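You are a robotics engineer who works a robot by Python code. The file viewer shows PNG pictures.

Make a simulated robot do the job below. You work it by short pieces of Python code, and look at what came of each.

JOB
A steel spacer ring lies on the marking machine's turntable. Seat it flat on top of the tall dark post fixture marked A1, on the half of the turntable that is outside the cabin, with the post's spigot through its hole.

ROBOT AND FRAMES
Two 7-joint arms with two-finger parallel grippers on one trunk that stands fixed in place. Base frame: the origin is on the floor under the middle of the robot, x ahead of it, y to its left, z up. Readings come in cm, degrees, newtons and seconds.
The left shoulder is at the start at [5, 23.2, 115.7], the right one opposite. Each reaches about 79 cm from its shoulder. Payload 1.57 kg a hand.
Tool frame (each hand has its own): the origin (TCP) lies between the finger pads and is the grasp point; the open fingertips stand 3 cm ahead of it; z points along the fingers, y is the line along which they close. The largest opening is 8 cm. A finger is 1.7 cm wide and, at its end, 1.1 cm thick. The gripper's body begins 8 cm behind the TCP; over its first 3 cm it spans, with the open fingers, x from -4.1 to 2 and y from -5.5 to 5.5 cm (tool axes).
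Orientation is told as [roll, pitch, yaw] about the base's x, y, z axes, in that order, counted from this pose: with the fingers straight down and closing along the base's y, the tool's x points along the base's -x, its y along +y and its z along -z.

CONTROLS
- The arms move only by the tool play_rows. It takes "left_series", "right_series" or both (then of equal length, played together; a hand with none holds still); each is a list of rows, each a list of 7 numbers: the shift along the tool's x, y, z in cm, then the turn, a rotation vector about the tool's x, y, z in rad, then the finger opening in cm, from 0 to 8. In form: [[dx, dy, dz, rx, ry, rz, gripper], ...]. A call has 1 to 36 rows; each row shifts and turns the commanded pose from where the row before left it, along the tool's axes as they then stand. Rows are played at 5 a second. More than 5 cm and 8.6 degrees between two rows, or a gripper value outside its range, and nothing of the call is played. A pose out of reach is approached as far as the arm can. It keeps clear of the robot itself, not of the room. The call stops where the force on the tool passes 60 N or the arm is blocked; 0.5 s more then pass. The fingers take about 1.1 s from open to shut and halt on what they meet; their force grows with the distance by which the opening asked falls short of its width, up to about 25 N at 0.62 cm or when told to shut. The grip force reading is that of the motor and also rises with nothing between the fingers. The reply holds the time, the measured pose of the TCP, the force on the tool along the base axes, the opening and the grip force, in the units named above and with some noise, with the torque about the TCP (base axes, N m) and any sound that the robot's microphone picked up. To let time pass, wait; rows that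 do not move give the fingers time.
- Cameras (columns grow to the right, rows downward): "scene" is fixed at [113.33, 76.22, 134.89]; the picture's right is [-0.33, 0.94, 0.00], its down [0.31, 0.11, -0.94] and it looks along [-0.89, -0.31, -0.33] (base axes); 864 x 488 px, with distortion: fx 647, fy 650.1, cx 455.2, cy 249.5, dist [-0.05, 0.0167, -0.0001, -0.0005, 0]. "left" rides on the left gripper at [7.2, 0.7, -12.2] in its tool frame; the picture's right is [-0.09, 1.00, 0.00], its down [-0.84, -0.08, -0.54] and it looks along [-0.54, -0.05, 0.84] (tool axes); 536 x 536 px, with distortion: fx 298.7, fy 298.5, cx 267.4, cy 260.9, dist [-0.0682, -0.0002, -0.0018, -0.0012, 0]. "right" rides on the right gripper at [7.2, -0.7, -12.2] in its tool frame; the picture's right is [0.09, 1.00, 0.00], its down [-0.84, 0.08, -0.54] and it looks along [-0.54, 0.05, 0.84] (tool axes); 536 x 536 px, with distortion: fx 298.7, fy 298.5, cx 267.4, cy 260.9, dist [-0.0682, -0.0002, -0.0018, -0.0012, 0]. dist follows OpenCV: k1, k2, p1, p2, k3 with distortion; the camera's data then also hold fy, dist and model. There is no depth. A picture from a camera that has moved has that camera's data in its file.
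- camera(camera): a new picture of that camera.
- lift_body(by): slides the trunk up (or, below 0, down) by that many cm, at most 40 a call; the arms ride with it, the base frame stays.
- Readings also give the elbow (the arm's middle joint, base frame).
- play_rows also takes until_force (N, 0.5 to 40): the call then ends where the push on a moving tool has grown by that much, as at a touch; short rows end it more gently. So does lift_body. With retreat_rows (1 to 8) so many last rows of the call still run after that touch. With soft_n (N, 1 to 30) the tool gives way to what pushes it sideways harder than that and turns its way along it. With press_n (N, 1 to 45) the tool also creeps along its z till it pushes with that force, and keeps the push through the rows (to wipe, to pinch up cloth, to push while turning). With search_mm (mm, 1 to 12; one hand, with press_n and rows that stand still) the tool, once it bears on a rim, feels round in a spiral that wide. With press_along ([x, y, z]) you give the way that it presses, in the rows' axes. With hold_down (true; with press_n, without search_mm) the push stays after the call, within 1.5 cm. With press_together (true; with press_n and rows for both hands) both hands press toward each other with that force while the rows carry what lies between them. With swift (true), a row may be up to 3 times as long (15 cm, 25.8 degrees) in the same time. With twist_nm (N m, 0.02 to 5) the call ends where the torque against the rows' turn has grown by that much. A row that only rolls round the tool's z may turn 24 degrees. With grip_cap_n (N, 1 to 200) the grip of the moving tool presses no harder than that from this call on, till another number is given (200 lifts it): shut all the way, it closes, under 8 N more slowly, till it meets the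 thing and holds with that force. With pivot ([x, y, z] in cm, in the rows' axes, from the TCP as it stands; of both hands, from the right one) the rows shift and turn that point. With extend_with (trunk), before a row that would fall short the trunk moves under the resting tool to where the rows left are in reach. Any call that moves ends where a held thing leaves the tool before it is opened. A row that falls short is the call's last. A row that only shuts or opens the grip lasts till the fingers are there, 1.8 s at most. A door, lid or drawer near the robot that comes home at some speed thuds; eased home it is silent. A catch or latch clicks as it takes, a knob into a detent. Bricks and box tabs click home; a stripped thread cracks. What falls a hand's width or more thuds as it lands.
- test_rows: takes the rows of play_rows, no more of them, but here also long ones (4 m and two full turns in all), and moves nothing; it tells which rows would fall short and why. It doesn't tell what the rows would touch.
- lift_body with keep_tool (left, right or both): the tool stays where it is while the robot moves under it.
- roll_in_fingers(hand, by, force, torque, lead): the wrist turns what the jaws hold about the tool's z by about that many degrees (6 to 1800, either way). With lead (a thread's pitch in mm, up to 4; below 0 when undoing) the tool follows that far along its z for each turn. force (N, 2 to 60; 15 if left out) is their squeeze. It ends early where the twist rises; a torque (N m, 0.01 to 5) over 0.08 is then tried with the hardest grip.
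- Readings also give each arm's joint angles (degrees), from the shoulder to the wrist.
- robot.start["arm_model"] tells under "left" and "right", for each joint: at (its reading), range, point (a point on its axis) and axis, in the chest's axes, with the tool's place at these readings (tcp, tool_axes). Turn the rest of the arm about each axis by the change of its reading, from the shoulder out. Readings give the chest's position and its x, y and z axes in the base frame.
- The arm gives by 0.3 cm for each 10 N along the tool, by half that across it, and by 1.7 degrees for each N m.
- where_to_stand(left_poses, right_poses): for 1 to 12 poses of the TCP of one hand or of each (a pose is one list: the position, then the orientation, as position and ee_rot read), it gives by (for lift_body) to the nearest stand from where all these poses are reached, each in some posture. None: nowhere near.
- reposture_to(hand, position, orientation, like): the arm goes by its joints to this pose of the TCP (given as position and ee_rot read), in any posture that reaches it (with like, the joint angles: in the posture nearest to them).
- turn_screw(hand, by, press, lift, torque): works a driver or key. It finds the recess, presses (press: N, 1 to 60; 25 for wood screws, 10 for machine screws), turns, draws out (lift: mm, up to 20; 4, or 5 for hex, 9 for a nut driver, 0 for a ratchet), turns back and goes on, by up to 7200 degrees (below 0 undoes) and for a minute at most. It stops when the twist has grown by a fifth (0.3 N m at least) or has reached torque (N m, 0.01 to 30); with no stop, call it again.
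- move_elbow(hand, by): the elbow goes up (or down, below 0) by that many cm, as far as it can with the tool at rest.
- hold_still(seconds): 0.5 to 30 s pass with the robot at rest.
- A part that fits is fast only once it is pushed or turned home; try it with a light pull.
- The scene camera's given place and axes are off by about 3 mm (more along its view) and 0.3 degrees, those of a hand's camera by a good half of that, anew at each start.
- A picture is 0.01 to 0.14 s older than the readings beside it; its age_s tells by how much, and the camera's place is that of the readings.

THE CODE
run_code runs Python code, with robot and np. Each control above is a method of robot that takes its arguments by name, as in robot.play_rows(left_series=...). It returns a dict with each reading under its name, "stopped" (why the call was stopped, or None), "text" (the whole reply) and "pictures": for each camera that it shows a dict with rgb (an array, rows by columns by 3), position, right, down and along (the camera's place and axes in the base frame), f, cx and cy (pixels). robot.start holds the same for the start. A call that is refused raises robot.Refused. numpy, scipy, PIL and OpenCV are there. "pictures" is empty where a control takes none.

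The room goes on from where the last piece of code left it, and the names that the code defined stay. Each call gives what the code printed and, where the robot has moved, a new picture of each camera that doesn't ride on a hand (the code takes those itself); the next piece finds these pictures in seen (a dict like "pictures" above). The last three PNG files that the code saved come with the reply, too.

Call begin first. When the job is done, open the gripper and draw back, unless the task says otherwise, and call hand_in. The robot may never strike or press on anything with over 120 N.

Request:
begin()

```text
The code runs in /workdir/runs/start0.
time: 0.0
left_position: [28.01, 30.04, 124.74]
left_ee_rot: [0.0, -0.1, 0.1]
left_force: [-0.5, 0.8, 0.0]
left_wrist_torque: [0.01, 0.01, -0.04]
left_finger_gap: 7.97
left_grasp_force: 0.0
left_joint angles: [-0.9, 127.9, 41.4, 104.8, -39.8, 109.6, -140.9]
left_elbow: [6.69, 45.51, 134.51]
right_position: [34.55, 3.8, 121.33]
right_ee_rot: [0.0, 0.0, 0.1]
right_force: [-0.3, -0.1, -0.3]
right_wrist_torque: [0.04, -0.01, 0.0]
right_finger_gap: 8.0
right_grasp_force: 0.1
right_joint angles: [122.7, 2.0, -77.3, 76.1, -59.8, 109.1, -97.0]
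right_elbow: [29.63, -22.36, 131.76]
trunk travel left (down, up): [-32.5, 11.8]
chest position: [0.02, 0.11, 115.59]
chest axes: [[1.0, 0.0004, 0.0], [-0.0004, 1.0, 0.0], [0.0, 0.0, 1.0]]
at 0 s; pictures: scene
```

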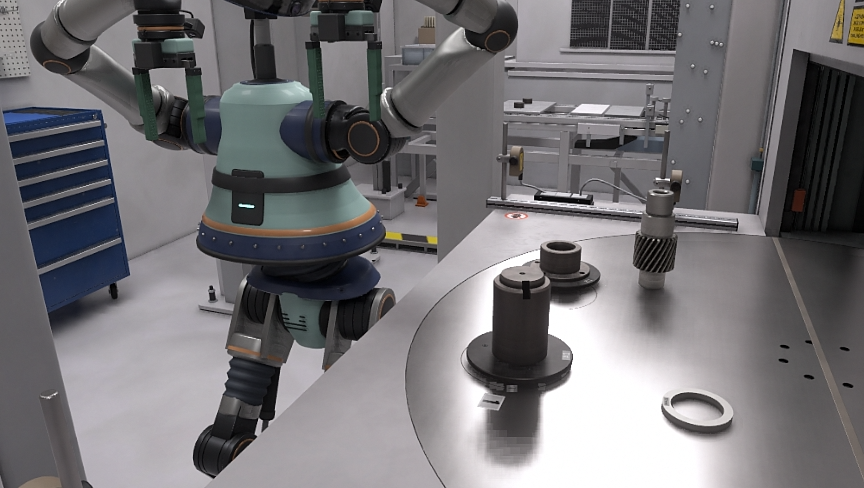

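```python
from PIL import Image
import cv2
print(robot.start.keys())
for k,v in robot.start.items():
    if k not in('pictures',): print(k, v)
p=robot.start['pictures']['scene']
print({k:v for k,v in p.items() if k!='rgb'})
Image.fromarray(p['rgb']).resize((1728,976),Image.LANCZOS).save('scene0.png')
for c in ['left','right']:
    r=robot.camera(camera=c)
    q=r['pictures'][c]
    print({k:v for k,v in q.items() if k!='rgb'})
    Image.fromarray(q['rgb']).save(c+'0.png')
```

```text
dict_keys(['stopped', 'text', 'time', 'left_position', 'left_ee_rot', 'left_force', 'left_wrist_torque', 'left_finger_gap', 'left_grasp_force', 'left_joint angles', 'left_elbow', 'right_position', 'right_ee_rot', 'right_force', 'right_wrist_torque', 'right_finger_gap', 'right_grasp_force', 'right_joint angles', 'right_elbow', 'trunk travel left (down, up)', 'chest position', 'chest axes', 'pictures', 'arm_model'])
stopped None
text time: 0.0
left_position: [28.01, 30.04, 124.74]
left_ee_rot: [0.0, -0.1, 0.1]
left_force: [-0.5, 0.8, 0.0]
left_wrist_torque: [0.01, 0.01, -0.04]
left_finger_gap: 7.97
left_grasp_force: 0.0
left_joint angles: [-0.9, 127.9, 41.4, 104.8, -39.8, 109.6, -140.9]
left_elbow: [6.69, 45.51, 134.51]
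right_position: [34.55, 3.8, 121.33]
right_ee_rot: [0.0, 0.0, 0.1]
right_force: [-0.3, -0.1, -0.3]
right_wrist_torque: [0.04, -0.01, 0.0]
right_finger_gap: 8.0
right_grasp_force: 0.1
right_joint angles: [122.7, 2.0, -77.3, 76.1, -59.8, 109.1, -97.0]
right_elbow: [29.63, -22.36, 131.76]
trunk travel left (down, up): [-32.5, 11.8]
chest position: [0.02, 0.11, 115.59]
chest axes: [[1.0, 0.0004, 0.0], [-0.0004, 1.0, 0.0], [0.0, 0.0, 1.0]]
time 0.0
left_position [28.01, 30.04, 124.74]
left_ee_rot [0.0, -0.1, 0.1]
left_force [-0.5, 0.8, 0.0]
left_wrist_torque [0.01, 0.01, -0.04]
left_finger_gap 7.97
left_grasp_force 0.0
left_joint angles [-0.9, 127.9, 41.4, 104.8, -39.8, 109.6, -140.9]
left_elbow [6.69, 45.51, 134.51]
right_position [34.55, 3.8, 121.33]
right_ee_rot [0.0, 0.0, 0.1]
right_force [-0.3, -0.1, -0.3]
right_wrist_torque [0.04, -0.01, 0.0]
right_finger_gap 8.0
right_grasp_force 0.1
right_joint angles [122.7, 2.0, -77.3, 76.1, -59.8, 109.1, -97.0]
right_elbow [29.63, -22.36, 131.76]
trunk travel left (down, up) [-32.5, 11.8]
chest position [0.02, 0.11, 115.59]
chest axes [[1.0, 0.0004, 0.0], [-0.0004, 1.0, 0.0], [0.0, 0.0, 1.0]]
arm_model {'left': {'at': [-0.88, 127.86, 41.37, 104.83, -39.78, 109.62, -140.86], 'range': [[-66.0, 170.0], [-23.0, 147.0], [-147.0, 147.0], [2.0, 144.0], [-164.0, 164.0], [-115.0, 115.0], [-172.0, 172.0]], 'point': [[5.0, 16.77, 0.0], [5.0, 23.21, 0.0], [5.08, 30.18, 5.42], [6.79, 45.65, 19.09], [13.87, 41.55, 23.61], [28.03, 30.03, 30.12], [28.03, 30.03, 24.62]], 'axis': [[0.0, -1.0, 0.0], [0.9999, 0.0, -0.0154], [-0.0094, -0.7895, -0.6137], [0.6517, 0.4606, -0.6026], [-0.7308, 0.5942, -0.3361], [0.6309, 0.7759, 0.0001], [-0.0002, 0.0001, 1.0]], 'slides': [False, False, False, False, False, False, False], 'tcp': [28.03, 30.03, 9.12], 'tool_axes':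 [[-1.0, -0.0005, -0.0002], [-0.0005, 1.0, -0.0001], [0.0002, -0.0001, -1.0]]}, 'right': {'at': [122.69, 2.03, -77.29, 76.1, -59.81, 109.11, -97.0], 'range': [[-66.0, 170.0], [-23.0, 147.0], [-147.0, 147.0], [2.0, 144.0], [-164.0, 164.0], [-115.0, 115.0], [-172.0, 172.0]], 'point': [[5.0, -16.77, 0.0], [5.0, -23.21, 0.0], [12.43, -23.52, 4.77], [29.59, -22.3, 16.3], [32.31, -14.29, 20.24], [34.54, 3.89, 26.59], [34.54, 3.89, 21.09]], 'axis': [[0.0, -1.0, 0.0], [0.5401, 0.0, -0.8416], [0.8411, -0.0354, 0.5398], [-0.5335, -0.2198, 0.8168], [0.115, 0.9378, 0.3275], [-0.9926, 0.1216, 0.0001], [-0.0001, 0.0001, -1.0]], 'slides': [False, False, False, False, False, False, False], 'tcp': [34.54, 3.89, 5.59], 'tool_axes': [[-1.0, -0.0003, 0.0001], [-0.0003, 1.0, 0.0001], [-0.0001, 0.0001, -1.0]]}}
{'position': array([113.33,  76.22, 134.89]), 'right': array([-0.328 ,  0.9447,  0.    ]), 'down': array([ 0.3144,  0.1092, -0.943 ]), 'along': array([-0.8908, -0.3093, -0.3328]), 'f': 647.0, 'cx': 455.2, 'cy': 249.5, 'fy': 650.1, 'dist': array([-0.05  ,  0.0167, -0.0001, -0.0005,  0.    ]), 'model': 'radial', 'age_s': 0.024}
{'position': array([ 20.83,  30.58, 137.03]), 'right': array([ 9.210e-02,  9.957e-01, -6.000e-04]), 'down': array([ 0.837 , -0.0771,  0.5417]), 'along': array([ 0.5394, -0.0504, -0.8405]), 'f': 298.7, 'cx': 267.4, 'cy': 260.9, 'fy': 298.5, 'dist': array([-0.0682, -0.0002, -0.0018, -0.0012,  0.    ]), 'model': 'radial', 'age_s': 0.043}
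{'position': array([ 27.26,   3.14, 133.47]), 'right': array([-9.180e-02,  9.958e-01,  9.000e-04]), 'down': array([0.8373, 0.0767, 0.5414]), 'along': array([ 0.5391,  0.0504, -0.8407]), 'f': 298.7, 'cx': 267.4, 'cy': 260.9, 'fy': 298.5, 'dist': array([-0.0682, -0.0002, -0.0018, -0.0012,  0.    ]), 'model': 'radial', 'age_s': 0.028}
at 0 s; pictures: scene0.png, left0.png, right0.png
```

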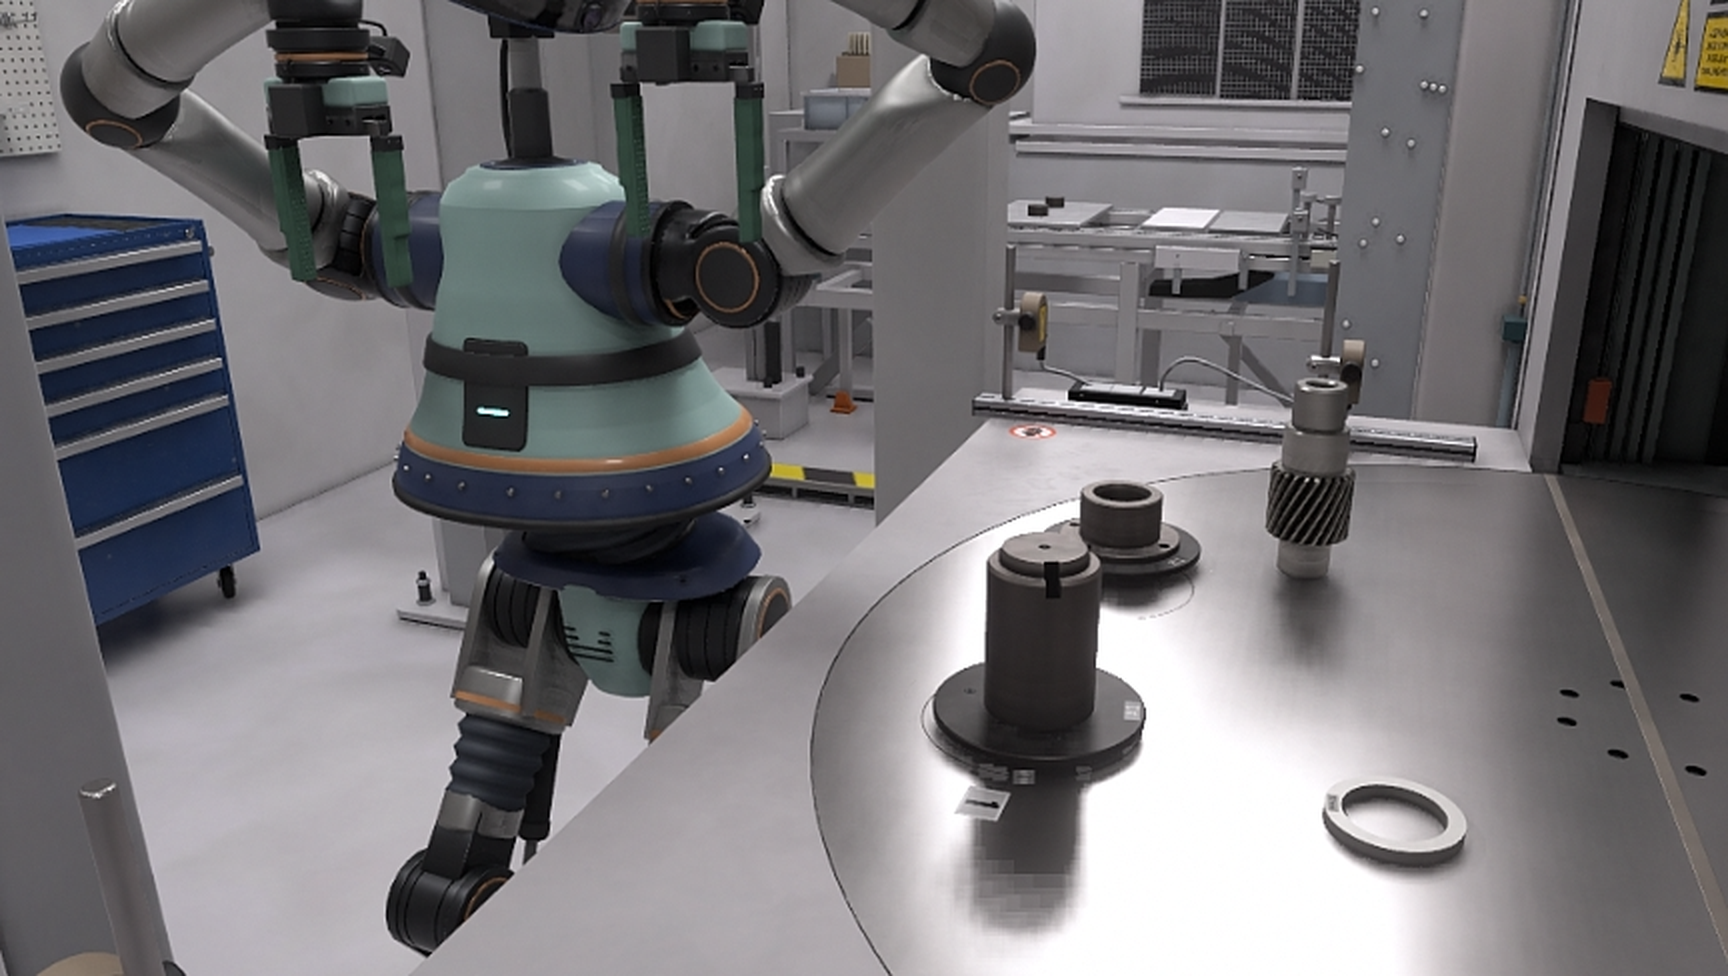

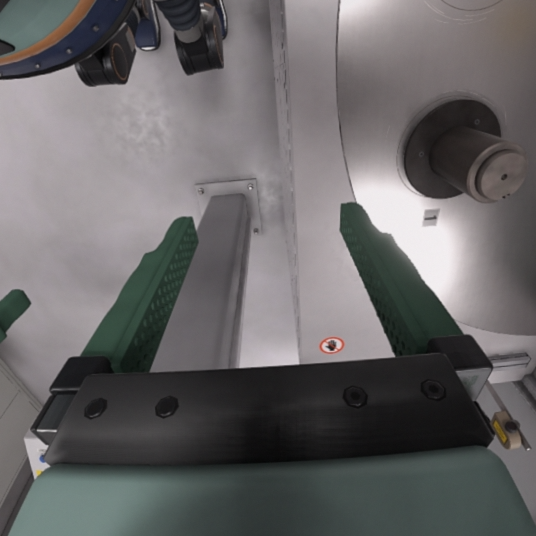

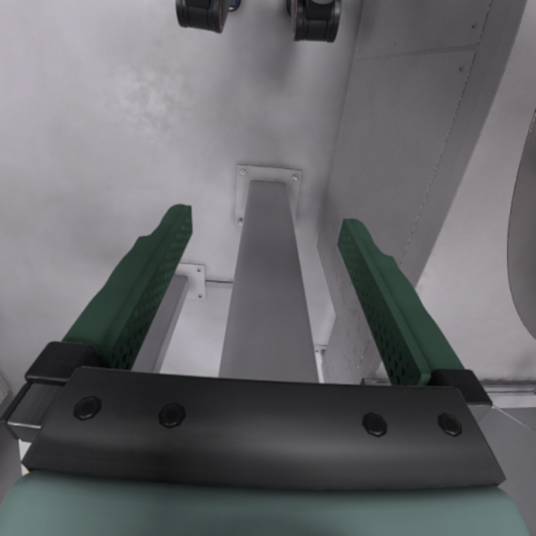

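```python
from scipy.spatial.transform import Rotation as Rot
S0=robot.start['pictures']['scene']
L0=robot.camera(camera='left')['pictures']['left']
def K(p): return np.array([[p['f'],0,p['cx']],[0,p.get('fy',p['f']),p['cy']],[0,0,1.]])
def ray(p,u,v):
    n=cv2.undistortPointsIter(np.array([[[u,v]]],float),K(p),np.array(p['dist'],float),None,None,(cv2.TERM_CRITERIA_COUNT|cv2.TERM_CRITERIA_EPS,50,1e-9))[0,0]
    d=n[0]*np.array(p['right'])+n[1]*np.array(p['down'])+np.array(p['along'])
    return np.array(p['position'],float), d/np.linalg.norm(d)
def onz(p,u,v,z):
    o,d=ray(p,u,v); return o+d*(z-o[2])/d[2]
def tri(*obs):
    A=np.zeros((3,3));b=np.zeros(3);R=[]
    for p,u,v in obs:
        o,d=ray(p,u,v);M=np.eye(3)-np.outer(d,d);A+=M;b+=M@o;R.append((o,M))
    x=np.linalg.solve(A,b)
    return x,[round(float(np.linalg.norm(M@(x-o))),2) for o,M in R]
def proj(p,X):
    X=np.atleast_2d(np.array(X,float))-np.array(p['position'])
    c=np.stack([X@np.array(p['right']),X@np.array(p['down']),X@np.array(p['along'])],1)
    uv,_=cv2.projectPoints(c,np.zeros(3),np.zeros(3),K(p),np.array(p['dist'],float))
    return uv[:,0]
def crop(p,box,s,name):
    im=Image.fromarray(p['rgb']).crop(box); im=im.resize((im.width*s,im.height*s),Image.BICUBIC); im.save(name)
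print('post top',tri((S0,522.5,273.5),(L0,504,177)))
print('label',tri((S0,491.5,402),(L0,431,217)))
crop(S0,(440,230,760,450),5,'a.png')
crop(L0,(386,80,536,240),6,'b.png')
```

```text
post top (array([ 33.46324698,  58.16814601, 102.77318469]), [0.05, 0.05])
label (array([44.8634844 , 57.37821221, 89.45050902]), [0.05, 0.05])
at 0 s; pictures: a.png, b.png
```

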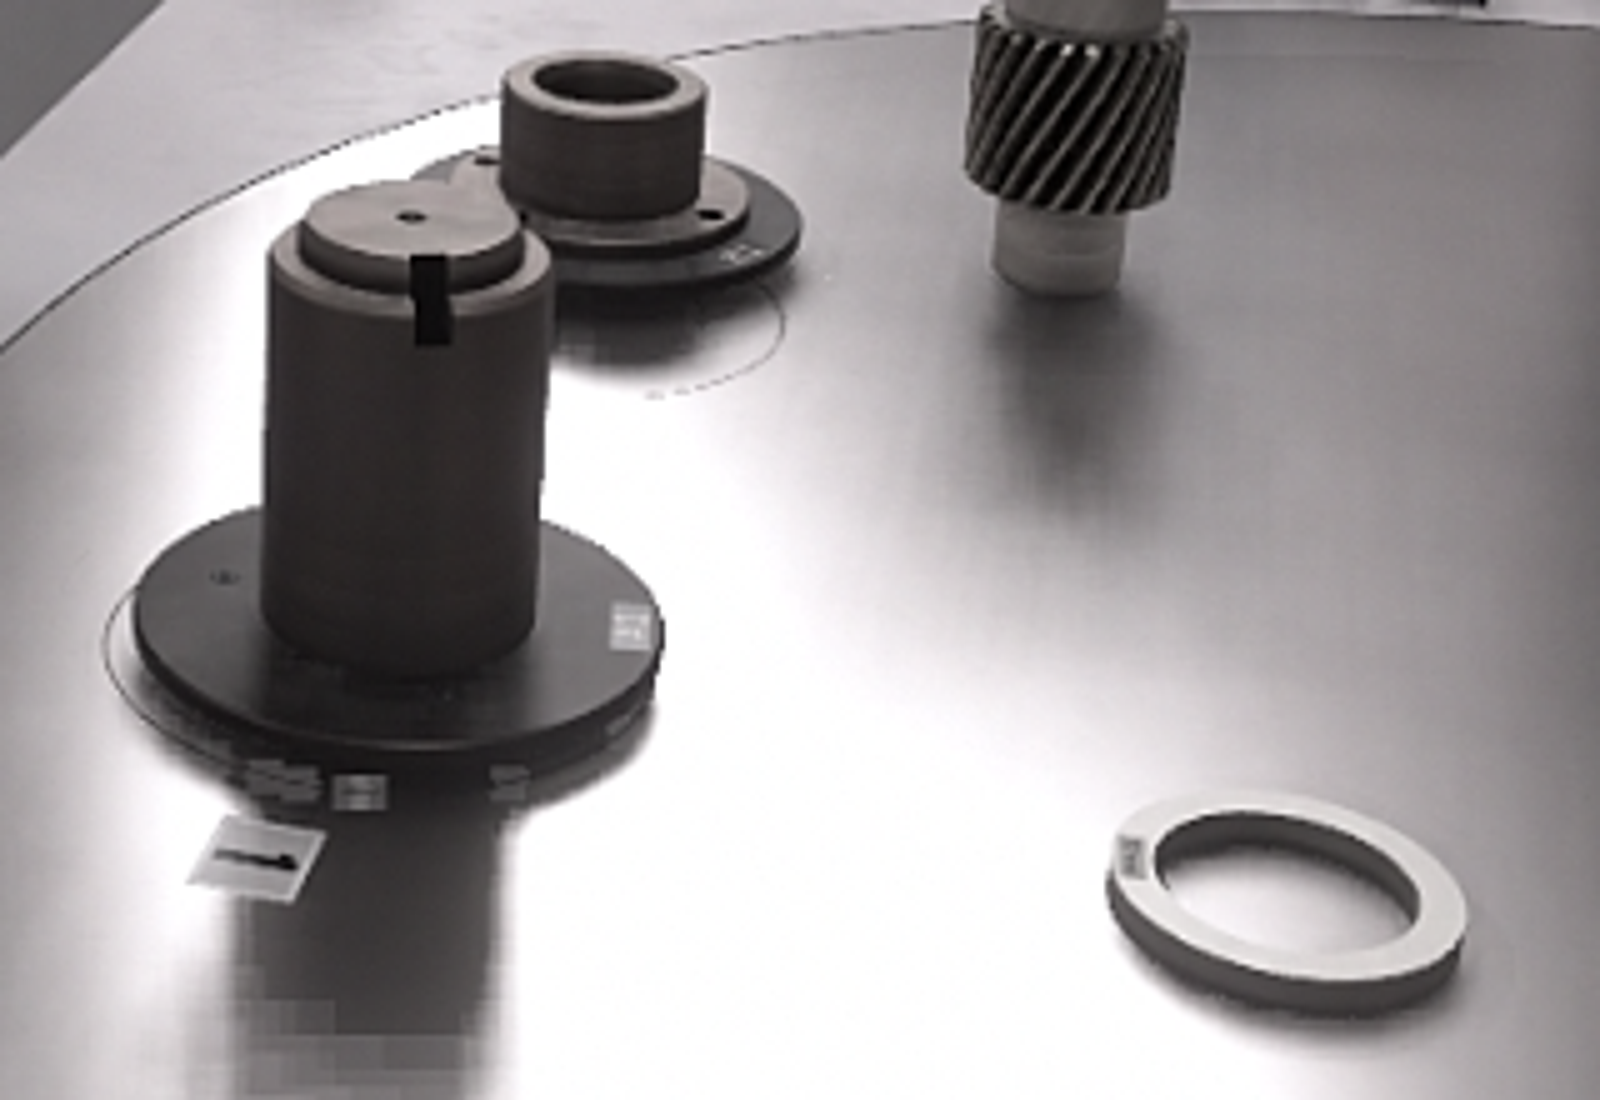

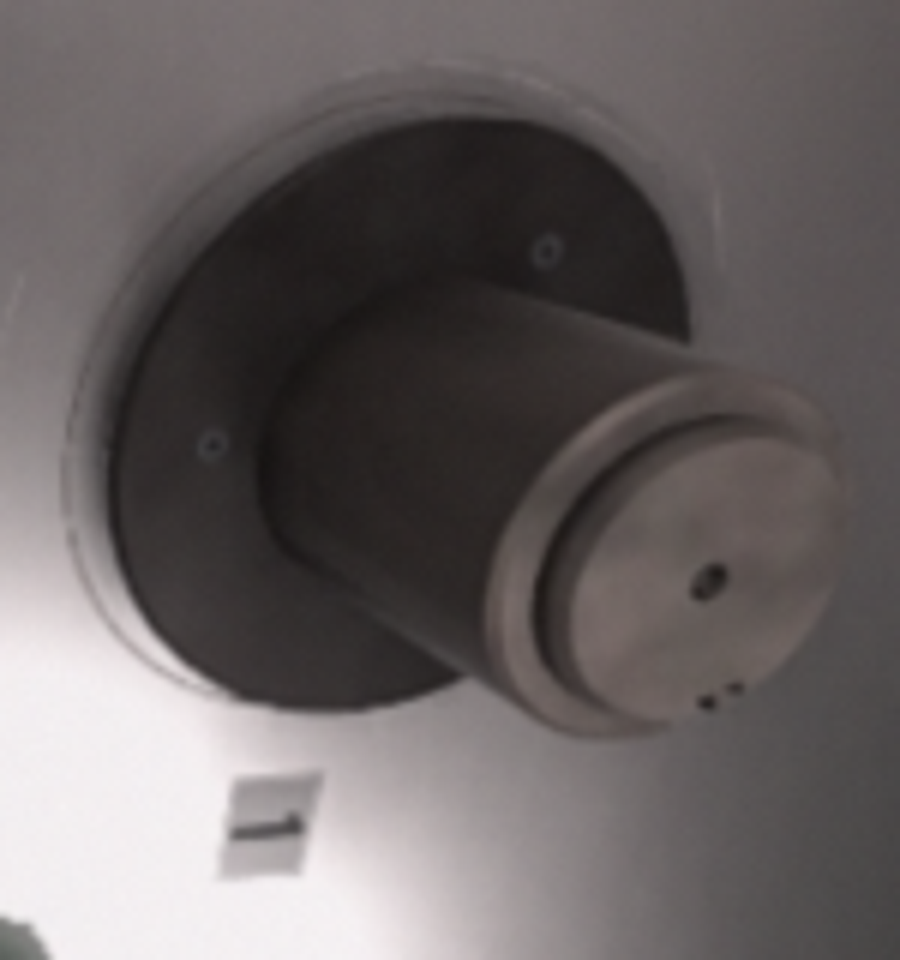

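```python
def cs(x,y): return 440+(x+.5)/5-.5,230+(y+.5)/5-.5
for z in (90.3,):
    o=[onz(S0,*cs(*q),z) for q in [(1110,862),(1466,912),(1250,789),(1330,982)]]
    i=[onz(S0,*cs(*q),z) for q in [(1155,862),(1420,905),(1255,812),(1320,955)]]
    print(np.round(o,2),np.round(i,2)); print(np.linalg.norm(o[0]-o[1]),np.linalg.norm(o[2]-o[3]),np.linalg.norm(i[0]-i[1]),np.linalg.norm(i[2]-i[3]))
    print(np.mean(o,0))
a=[onz(S0,*cs(*q),102.8) for q in [(300,217),(522,220)]];print(a,np.linalg.norm(a[0]-a[1]))
a=[onz(S0,*cs(*q),101.9) for q in [(268,255),(554,262)]];print(a,np.linalg.norm(a[0]-a[1]))
print('gear',onz(S0,651.5,284,89.5),'flange',onz(S0,560,278,89.5))
for q in [(774,238),(864,455),(760,234),(780,233),(490,210),(210,487)]: print(q,onz(S0,*q,89.5))
```

```text
[[39.36 77.85 90.3 ]
 [38.91 86.27 90.3 ]
 [34.65 81.18 90.3 ]
 [43.03 83.04 90.3 ]] [[39.01 78.93 90.3 ]
 [38.94 85.2  90.3 ]
 [35.77 81.31 90.3 ]
 [41.94 82.83 90.3 ]]
8.423369999494984 8.5866613275966 6.271498762508483 6.354925076399968
[38.98560713 82.08429612 90.3       ]
[array([ 34.44354833,  55.18583106, 102.8       ]), array([ 32.69469958,  60.9141004 , 102.8       ])] 5.989285559729918
[array([ 35.20171404,  54.52218245, 101.9       ]), array([ 33.16692481,  61.92796339, 101.9       ])] 7.680231673215008
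gear [-2.07627777 74.39776599 89.5       ] flange [ 0.49898552 57.87640299 89.5       ]
(774, 238) [-38.95992859  99.20186669  89.5       ]
(864, 455) [ 42.07106854 100.18886752  89.5       ]
(760, 234) [-41.046539    96.44466907  89.5       ]
(780, 233) [-43.41094819 100.95917891  89.5       ]
(490, 210) [-39.4995771   32.54021403  89.5       ]
(210, 487) [70.14219889 34.18427011 89.5       ]
at 0 s; pictures: none, as the robot has not moved
```

```python
R0=np.diag([-1.,1,-1])
def RM(rpy): return Rot.from_euler('xyz',rpy,degrees=True).as_matrix()@R0
def RPY(R): return Rot.from_matrix(R@R0.T).as_euler('xyz',degrees=True)
last=robot.hold_still(seconds=0.5)
def pose(r=None):
    r=r or last
    return np.array(r['left_position'],float),RM(r['left_ee_rot'])
def mkrows(p0,Ra,p1,Rb,g,step=2.5,astep=5,nmin=1):
    rv=Rot.from_matrix(Ra.T@Rb).as_rotvec()
    n=int(max(nmin,np.ceil(np.linalg.norm(p1-p0)/step),np.ceil(np.degrees(np.linalg.norm(rv))/astep)))
    rows=[];R=Ra.copy();dR=Rot.from_rotvec(rv/n).as_matrix()
    for i in range(n):
        d=R.T@(p1-p0)/n
        rows.append([*map(float,d),*map(float,rv/n),float(g)]);R=R@dR
    return rows
def show(r):
    print({k:r[k] for k in ['time','stopped','left_position','left_ee_rot','left_force','left_wrist_torque','left_finger_gap','left_grasp_force','left_joint angles','left_elbow','chest position'] if k in r})
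G=8.0
def go(p,R=None,g=None,step=2.5,astep=5,test=False,quiet=False,**kw):
    global last,G
    p0,Ra=pose()
    if R is None: R=Ra
    R=np.array(R,float)
    if R.shape==(3,): R=RM(R)
    gg=G if g is None else g
    rows=mkrows(p0,Ra,np.array(p,float),R,gg,step,astep)
    if test:
        print(robot.test_rows(left_series=rows)['text']);return
    G=gg
    for i in range(0,len(rows),36):
        last=robot.play_rows(left_series=rows[i:i+36],**kw)
        if last['stopped']: break
    if not quiet: show(last)
    return last
def cam(name=None,s=2):
    q=robot.camera(camera='left')['pictures']['left']
    if name: Image.fromarray(q['rgb']).resize((536*s,536*s),Image.BICUBIC).save(name)
    return q
go([30,56,120],[0,0,60],test=True)
go([30,56,120],[0,0,0],test=True)
for pz in [([37,79,93],[0,0,60]),([37,79,93],[0,-20,60]),([37,79,93],[0,-30,60]),([39,82,93],[0,-40,60]),([33,58,106],[0,0,60]),([33,58,106],[0,-30,60])]:
    print(pz,robot.where_to_stand(left_poses=[pz[0]+pz[1]])['text'])
```

```text
every row is in reach
left hand would fall short: row 8, 9, 10, 11 (row 8: joint 6, 7 at its end (1 is at the shoulder); short by 1.2 cm and 0.0 degrees; another posture of the arm reaches the last pose; with extend_with the robot looks for a place from which the rows are in reach)
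([37, 79, 93], [0, 0, 60]) by: None
([37, 79, 93], [0, -20, 60]) by: None
([37, 79, 93], [0, -30, 60]) by: 0.0
([39, 82, 93], [0, -40, 60]) by: 0.0
([33, 58, 106], [0, 0, 60]) by: 0.0
([33, 58, 106], [0, -30, 60]) by: 0.0
at 1 s; pictures: scene
```

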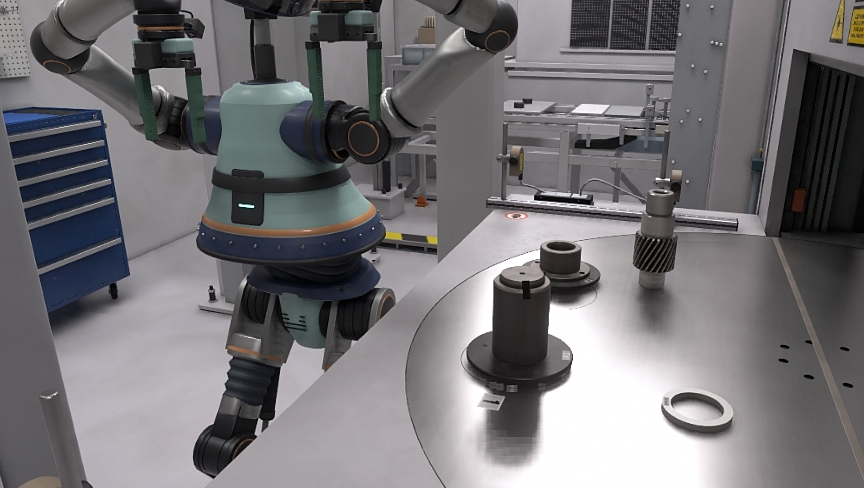

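```python
go([30,54,118],[0,0,60])
L1=cam('l1.png')
```

```text
{'time': 3.6, 'stopped': None, 'left_position': [30.11, 54.08, 118.03], 'left_ee_rot': [0.2, 0.1, 60.4], 'left_force': [0.2, 0.2, -0.2], 'left_wrist_torque': [-0.03, 0.01, 0.0], 'left_finger_gap': 7.97, 'left_grasp_force': 0.0, 'left_joint angles': [13.2, 125.7, -8.1, 83.1, -56.1, 100.8, -130.3], 'left_elbow': [3.13, 47.43, 132.89], 'chest position': [-0.01, -0.03, 115.71]}
at 4 s; pictures: scene, l1.png
```

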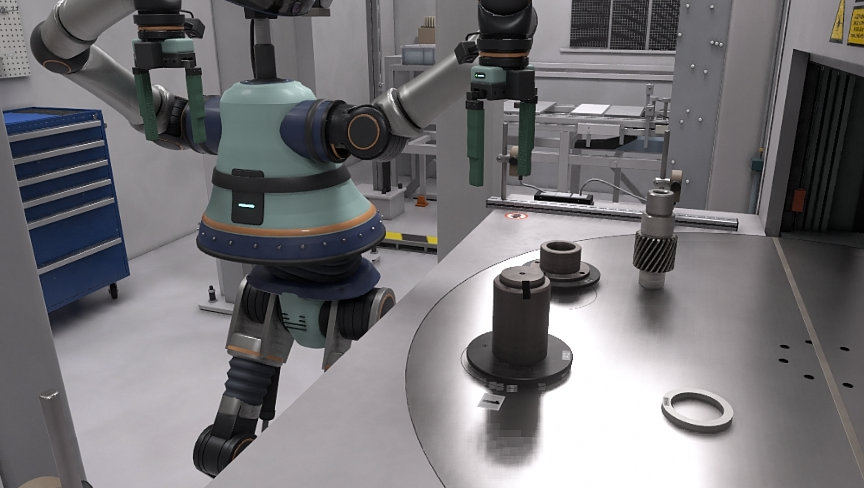

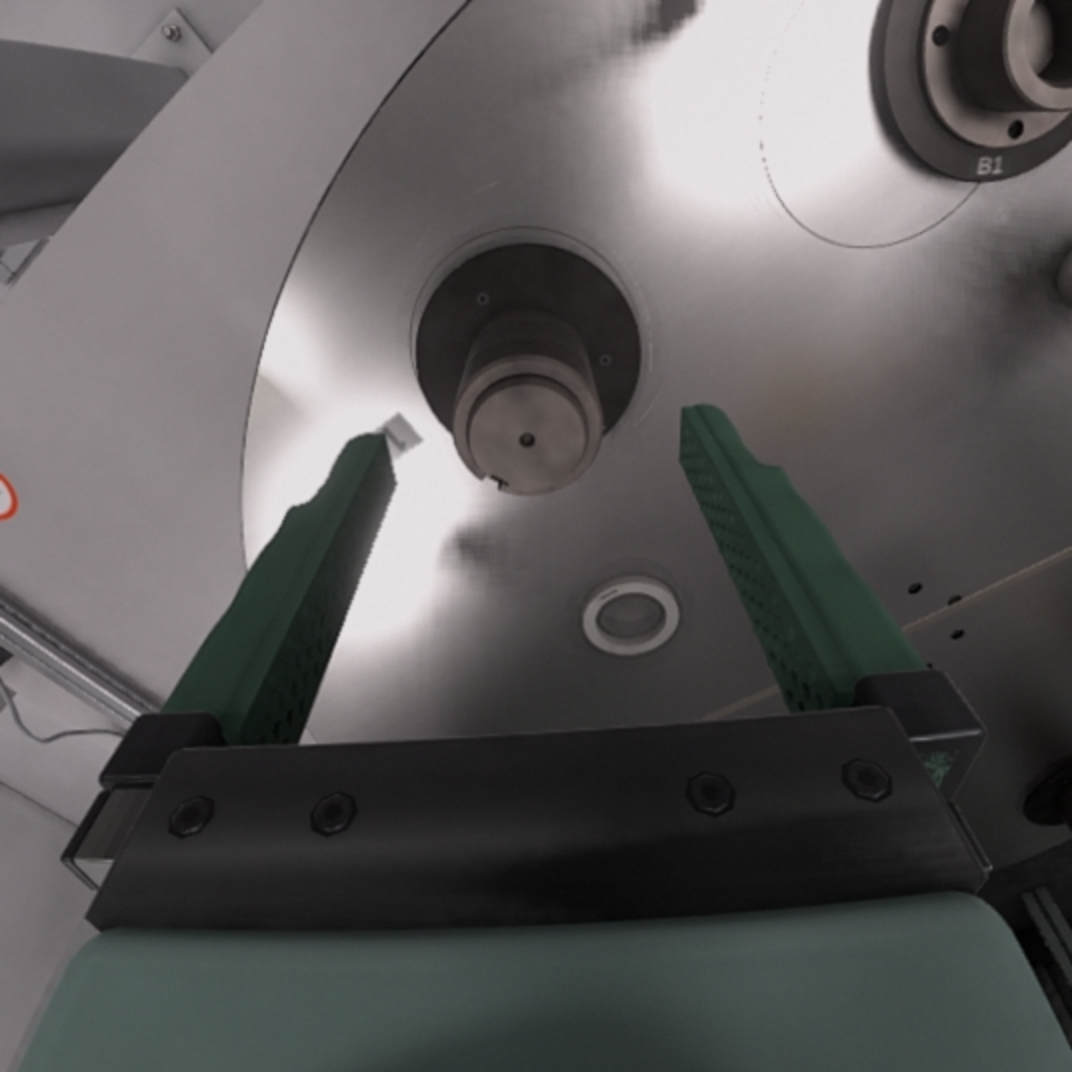

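```python
go([33.5,58,110],[0,0,60])
L2=cam('l2.png')
go([37,68,113],[0,0,60],test=True)
go([37,68,113],[0,10,60],test=True)
go([36,66,112],[0,0,60],test=True)
```

```text
{'time': 4.8, 'stopped': None, 'left_position': [33.4, 57.8, 109.93], 'left_ee_rot': [-0.1, -0.2, 59.7], 'left_force': [-0.3, -0.2, 0.1], 'left_wrist_torque': [0.03, -0.01, -0.03], 'left_finger_gap': 7.97, 'left_grasp_force': 0.1, 'left_joint angles': [3.5, 117.7, -8.0, 78.9, -62.2, 91.5, -133.9], 'left_elbow': [5.94, 49.29, 129.18], 'chest position': [-0.02, -0.05, 115.72]}
every row is in reach
left hand would fall short: row 4, 5 (row 4: the arm is stretched; short by 0.6 cm and 1.0 degrees; no clear posture reaches the last pose from here; it does with the tool turned by [26.0, -15.0, 0.0] degrees about the base axes; with extend_with the robot looks for a place from which the rows are in reach)
every row is in reach
at 5 s; pictures: scene, l2.png
```

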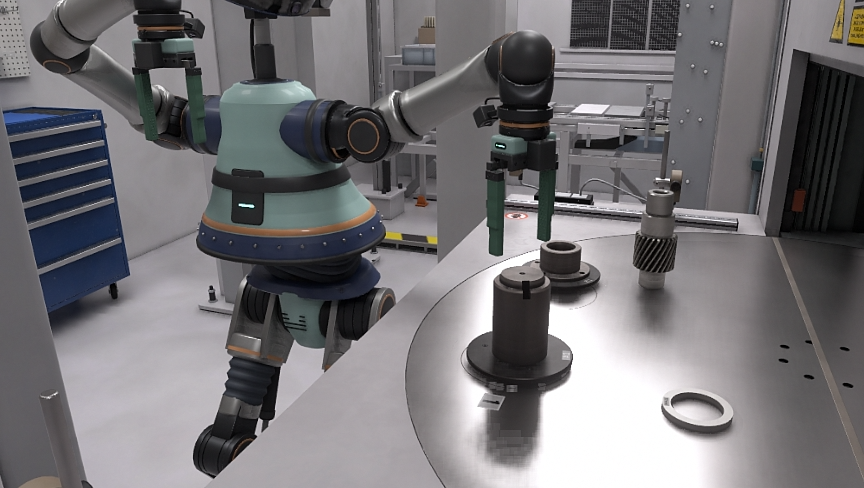

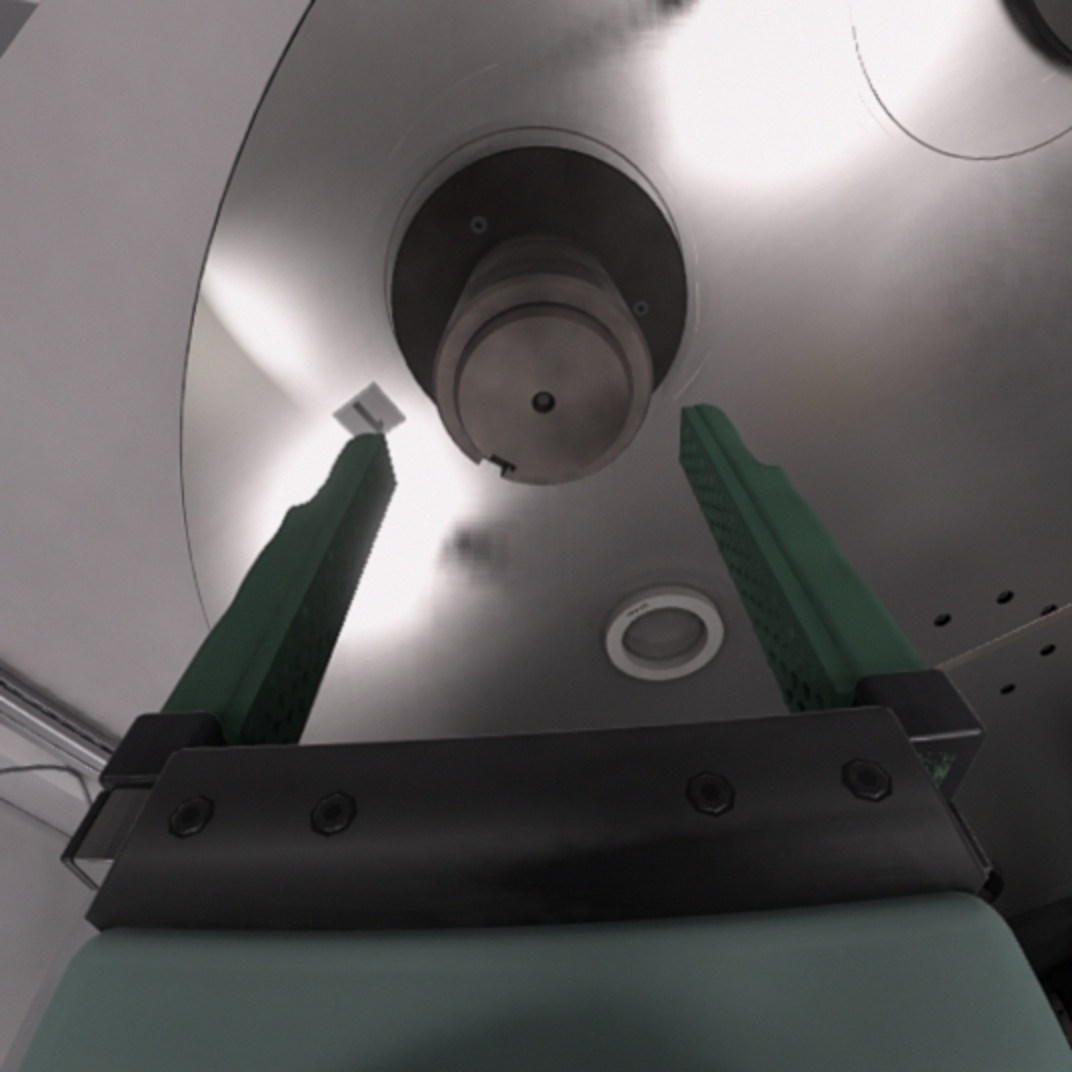

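```python
go([36.5,69,109],[0,0,65],test=True)
go([36.5,69,109],[0,0,65])
L3=cam('l3.png')
```

```text
every row is in reach
{'time': 6.3, 'stopped': None, 'left_position': [36.45, 68.9, 109.03], 'left_ee_rot': [-0.1, 0.4, 64.7], 'left_force': [-0.8, -0.4, 0.1], 'left_wrist_torque': [-0.05, 0.0, -0.02], 'left_finger_gap': 7.97, 'left_grasp_force': 0.0, 'left_joint angles': [-45.3, 122.4, 13.4, 25.2, -48.0, 96.3, -160.9], 'left_elbow': [17.8, 47.58, 125.53], 'chest position': [-0.05, -0.04, 115.71]}
at 6 s; pictures: scene, l3.png
```

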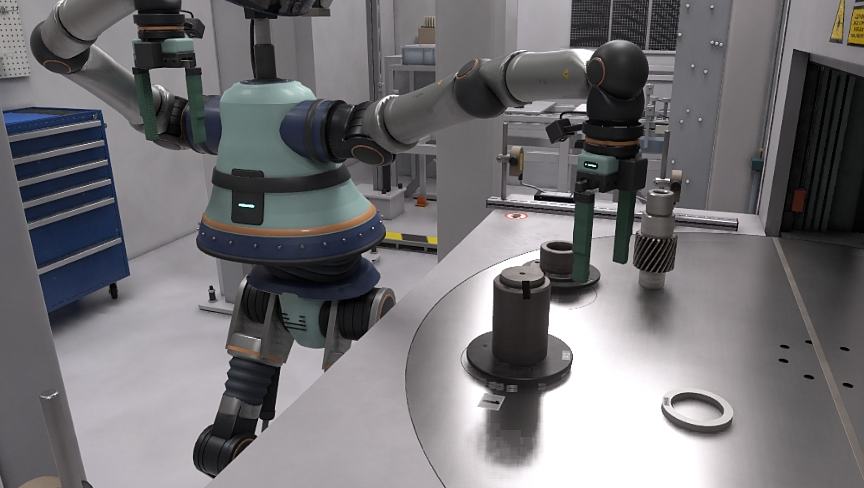

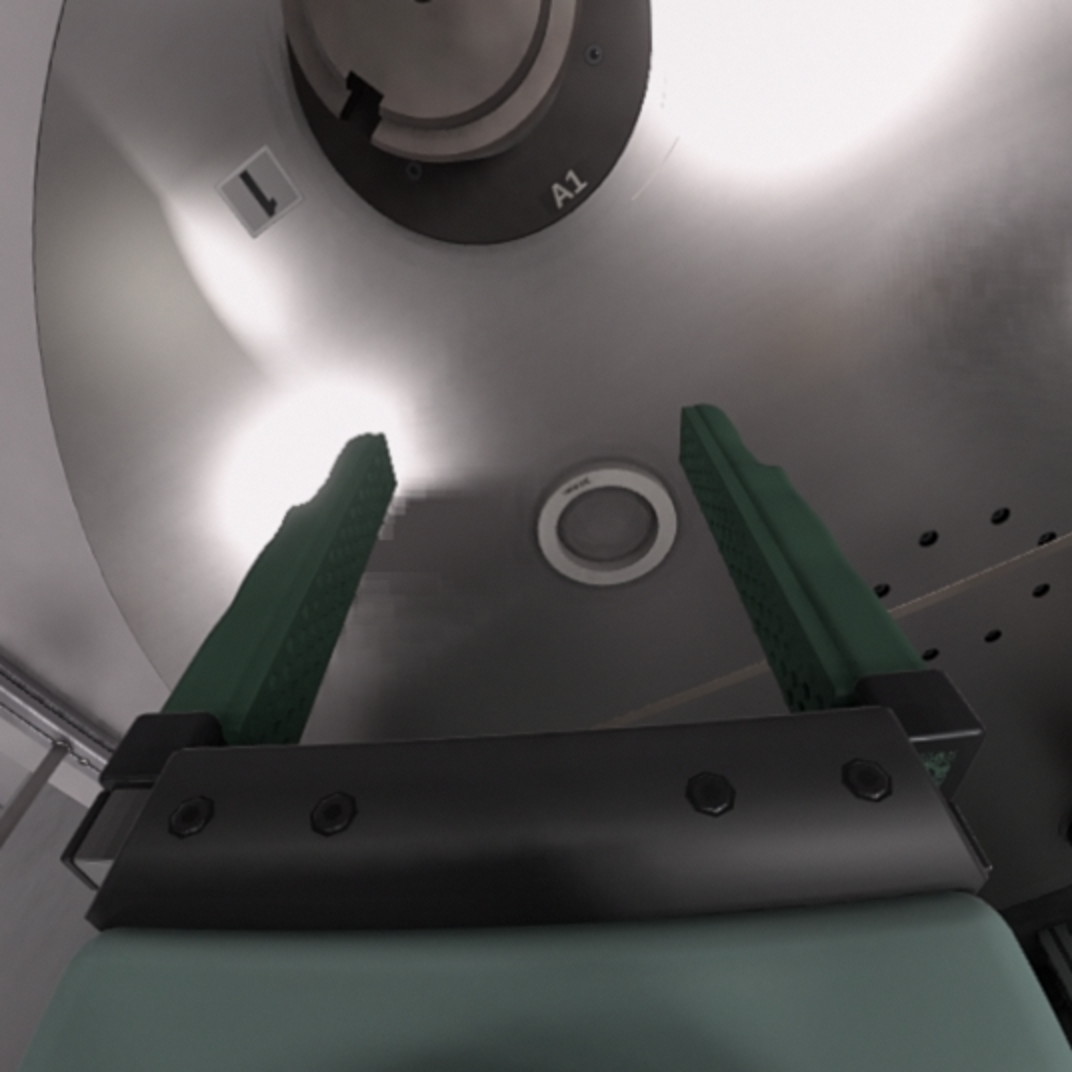

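```python
from scipy.ndimage import map_coordinates,gaussian_filter
from scipy.optimize import least_squares
from PIL import ImageDraw
def circ(c,r,th): return np.stack([c[0]+r*np.cos(th),c[1]+r*np.sin(th),np.full(len(th),c[2])],1)
def edges(p,c,r,sign,th=None,w=3.0,thr=3):
    g=gaussian_filter(p['rgb'].astype(float).mean(2),0.6)
    th=np.radians(np.arange(0,360,5)) if th is None else np.radians(th)
    a=proj(p,circ(c,r,th));b=proj(p,circ(c,r,th+1e-3));o=proj(p,circ(c,r+.01,th))
    t=(b-a);t/=np.linalg.norm(t,axis=1)[:,None];n=np.stack([t[:,1],-t[:,0]],1);n*=np.sign(((o-a)*n).sum(1))[:,None]
    s=np.arange(-w,w+.01,.1);out=[]
    for ai,ni in zip(a,n):
        P=ai+s[:,None]*ni
        if P.min()<2 or P[:,0].max()>g.shape[1]-3 or P[:,1].max()>g.shape[0]-3: continue
        v=map_coordinates(g,[P[:,1],P[:,0]],order=3,prefilter=False);d=np.gradient(v,s)
        d=d*sign if sign else abs(d)
        k=d.argmax()
        if 0<k<len(s)-1 and d[k]>thr: out.append(P[k])
    return np.array(out)
def rays(p,uv):
    n=cv2.undistortPointsIter(np.array(uv,float)[:,None],K(p),np.array(p['dist'],float),None,None,(3,50,1e-9))[:,0]
    return n[:,:1]*p['right']+n[:,1:]*p['down']+p['along']
def atz(p,uv,z):
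    d=rays(p,uv);o=np.array(p['position']);return o+d*((z-o[2])/d[:,2])[:,None]
def fit2(P):
    f=lambda x:np.hypot(P[:,0]-x[0],P[:,1]-x[1])-x[2]
    c=P.mean(0);r=least_squares(f,[c[0],c[1],3],loss='soft_l1',f_scale=.03);return np.round(r.x,3),round(float(np.median(abs(r.fun))),3),len(P)
def overlay(p,circs,name,box=None,s=6,pts=None):
    th=np.radians(np.arange(0,360,6))
    allp=np.vstack([proj(p,circ(c,r,th)) for c,r in circs])
    if box is None: box=(int(allp[:,0].min()-15),int(allp[:,1].min()-15),int(allp[:,0].max()+15),int(allp[:,1].max()+15))
    im=Image.fromarray(p['rgb']).crop(box);im=im.resize((im.width*s,im.height*s),Image.BICUBIC);d=ImageDraw.Draw(im)
    for u,v in allp:
        x=(u-box[0]+.5)*s;y=(v-box[1]+.5)*s;d.ellipse([x-1.5,y-1.5,x+1.5,y+1.5],fill=(255,0,0))
    if pts is not None:
        for u,v in pts:
            x=(u-box[0]+.5)*s;y=(v-box[1]+.5)*s;d.ellipse([x-1.5,y-1.5,x+1.5,y+1.5],fill=(0,255,0))
    if name: im.save(name)
    return im
h=lambda x,y:((x+.5)/2-.5,(y+.5)/2-.5)
print('spigot centre',tri((L0,504,176.5),(L1,*h(527,439.5)),(L2,*h(543,401.5)),(S0,522.2,273)))
print('spigot centre',tri((L0,504,176.5),(L1,*h(527,439.5)),(L2,*h(543,401.5))))
print('ring',tri((L1,*h(631,619)),(L2,*h(664,637)),(L3,*h(607,527)),(S0,697,406)))
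print('label',tri((L0,431,217),(L2,*h(369,411)),(L3,*h(260,192)),(S0,491.5,402)))
for z in (90.3,90.6):
  for nm,p in [('L1',L1),('L2',L2),('L3',L3),('S',S0)]:
    c=[39.0,82.1,z]
    for it in range(3):
        e=edges(p,c,4.25,-1,thr=3);f=fit2(atz(p,e,z));c=[f[0][0],f[0][1],z]
    e2=edges(p,c,3.12,1,thr=3,w=2);print(z,nm,f,fit2(atz(p,e2,z)))
overlay(L3,[([39,82.1,90.3],4.25),([39,82.1,90.3],3.12)],'a.png',s=10)
overlay(L2,[([33.46,58.17,102.8],3.0),([33.46,58.17,101.9],3.85)],'b.png',s=8)
```

```text
spigot centre (array([ 33.41354371,  58.17516828, 102.82603175]), [0.04, 0.1, 0.02, 0.11])
spigot centre (array([ 33.43928862,  58.2707413 , 102.70521038]), [0.02, 0.06, 0.05])
ring (array([39.27990414, 82.12322184, 90.59964742]), [0.16, 0.07, 0.07, 0.1])
label (array([44.92111008, 57.29647277, 89.47301482]), [0.14, 0.2, 0.1, 0.05])
90.3 L1 (array([39.507, 82.637,  4.299]), 0.014, 72) (array([39.498, 82.647,  3.161]), 0.018, 70)
90.3 L2 (array([39.495, 82.544,  4.301]), 0.015, 71) (array([39.488, 82.551,  3.176]), 0.009, 70)
90.3 L3 (array([39.38 , 82.506,  4.3  ]), 0.008, 72) (array([39.378, 82.511,  3.183]), 0.009, 70)
90.3 S (array([38.819, 82.027,  4.234]), 0.009, 55) (array([38.827, 82.035,  3.151]), 0.012, 57)
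90.6 L1 (array([39.409, 82.379,  4.266]), 0.016, 72) (array([39.4  , 82.386,  3.138]), 0.017, 69)
90.6 L2 (array([39.397, 82.255,  4.261]), 0.012, 71) (array([39.394, 82.261,  3.148]), 0.009, 71)
90.6 L3 (array([39.317, 82.313,  4.258]), 0.008, 72) (array([39.317, 82.321,  3.154]), 0.007, 71)
90.6 S (array([39.318, 81.989,  4.206]), 0.009, 55) (array([39.33 , 81.996,  3.131]), 0.015, 58)
at 6 s; pictures: a.png, b.png
```

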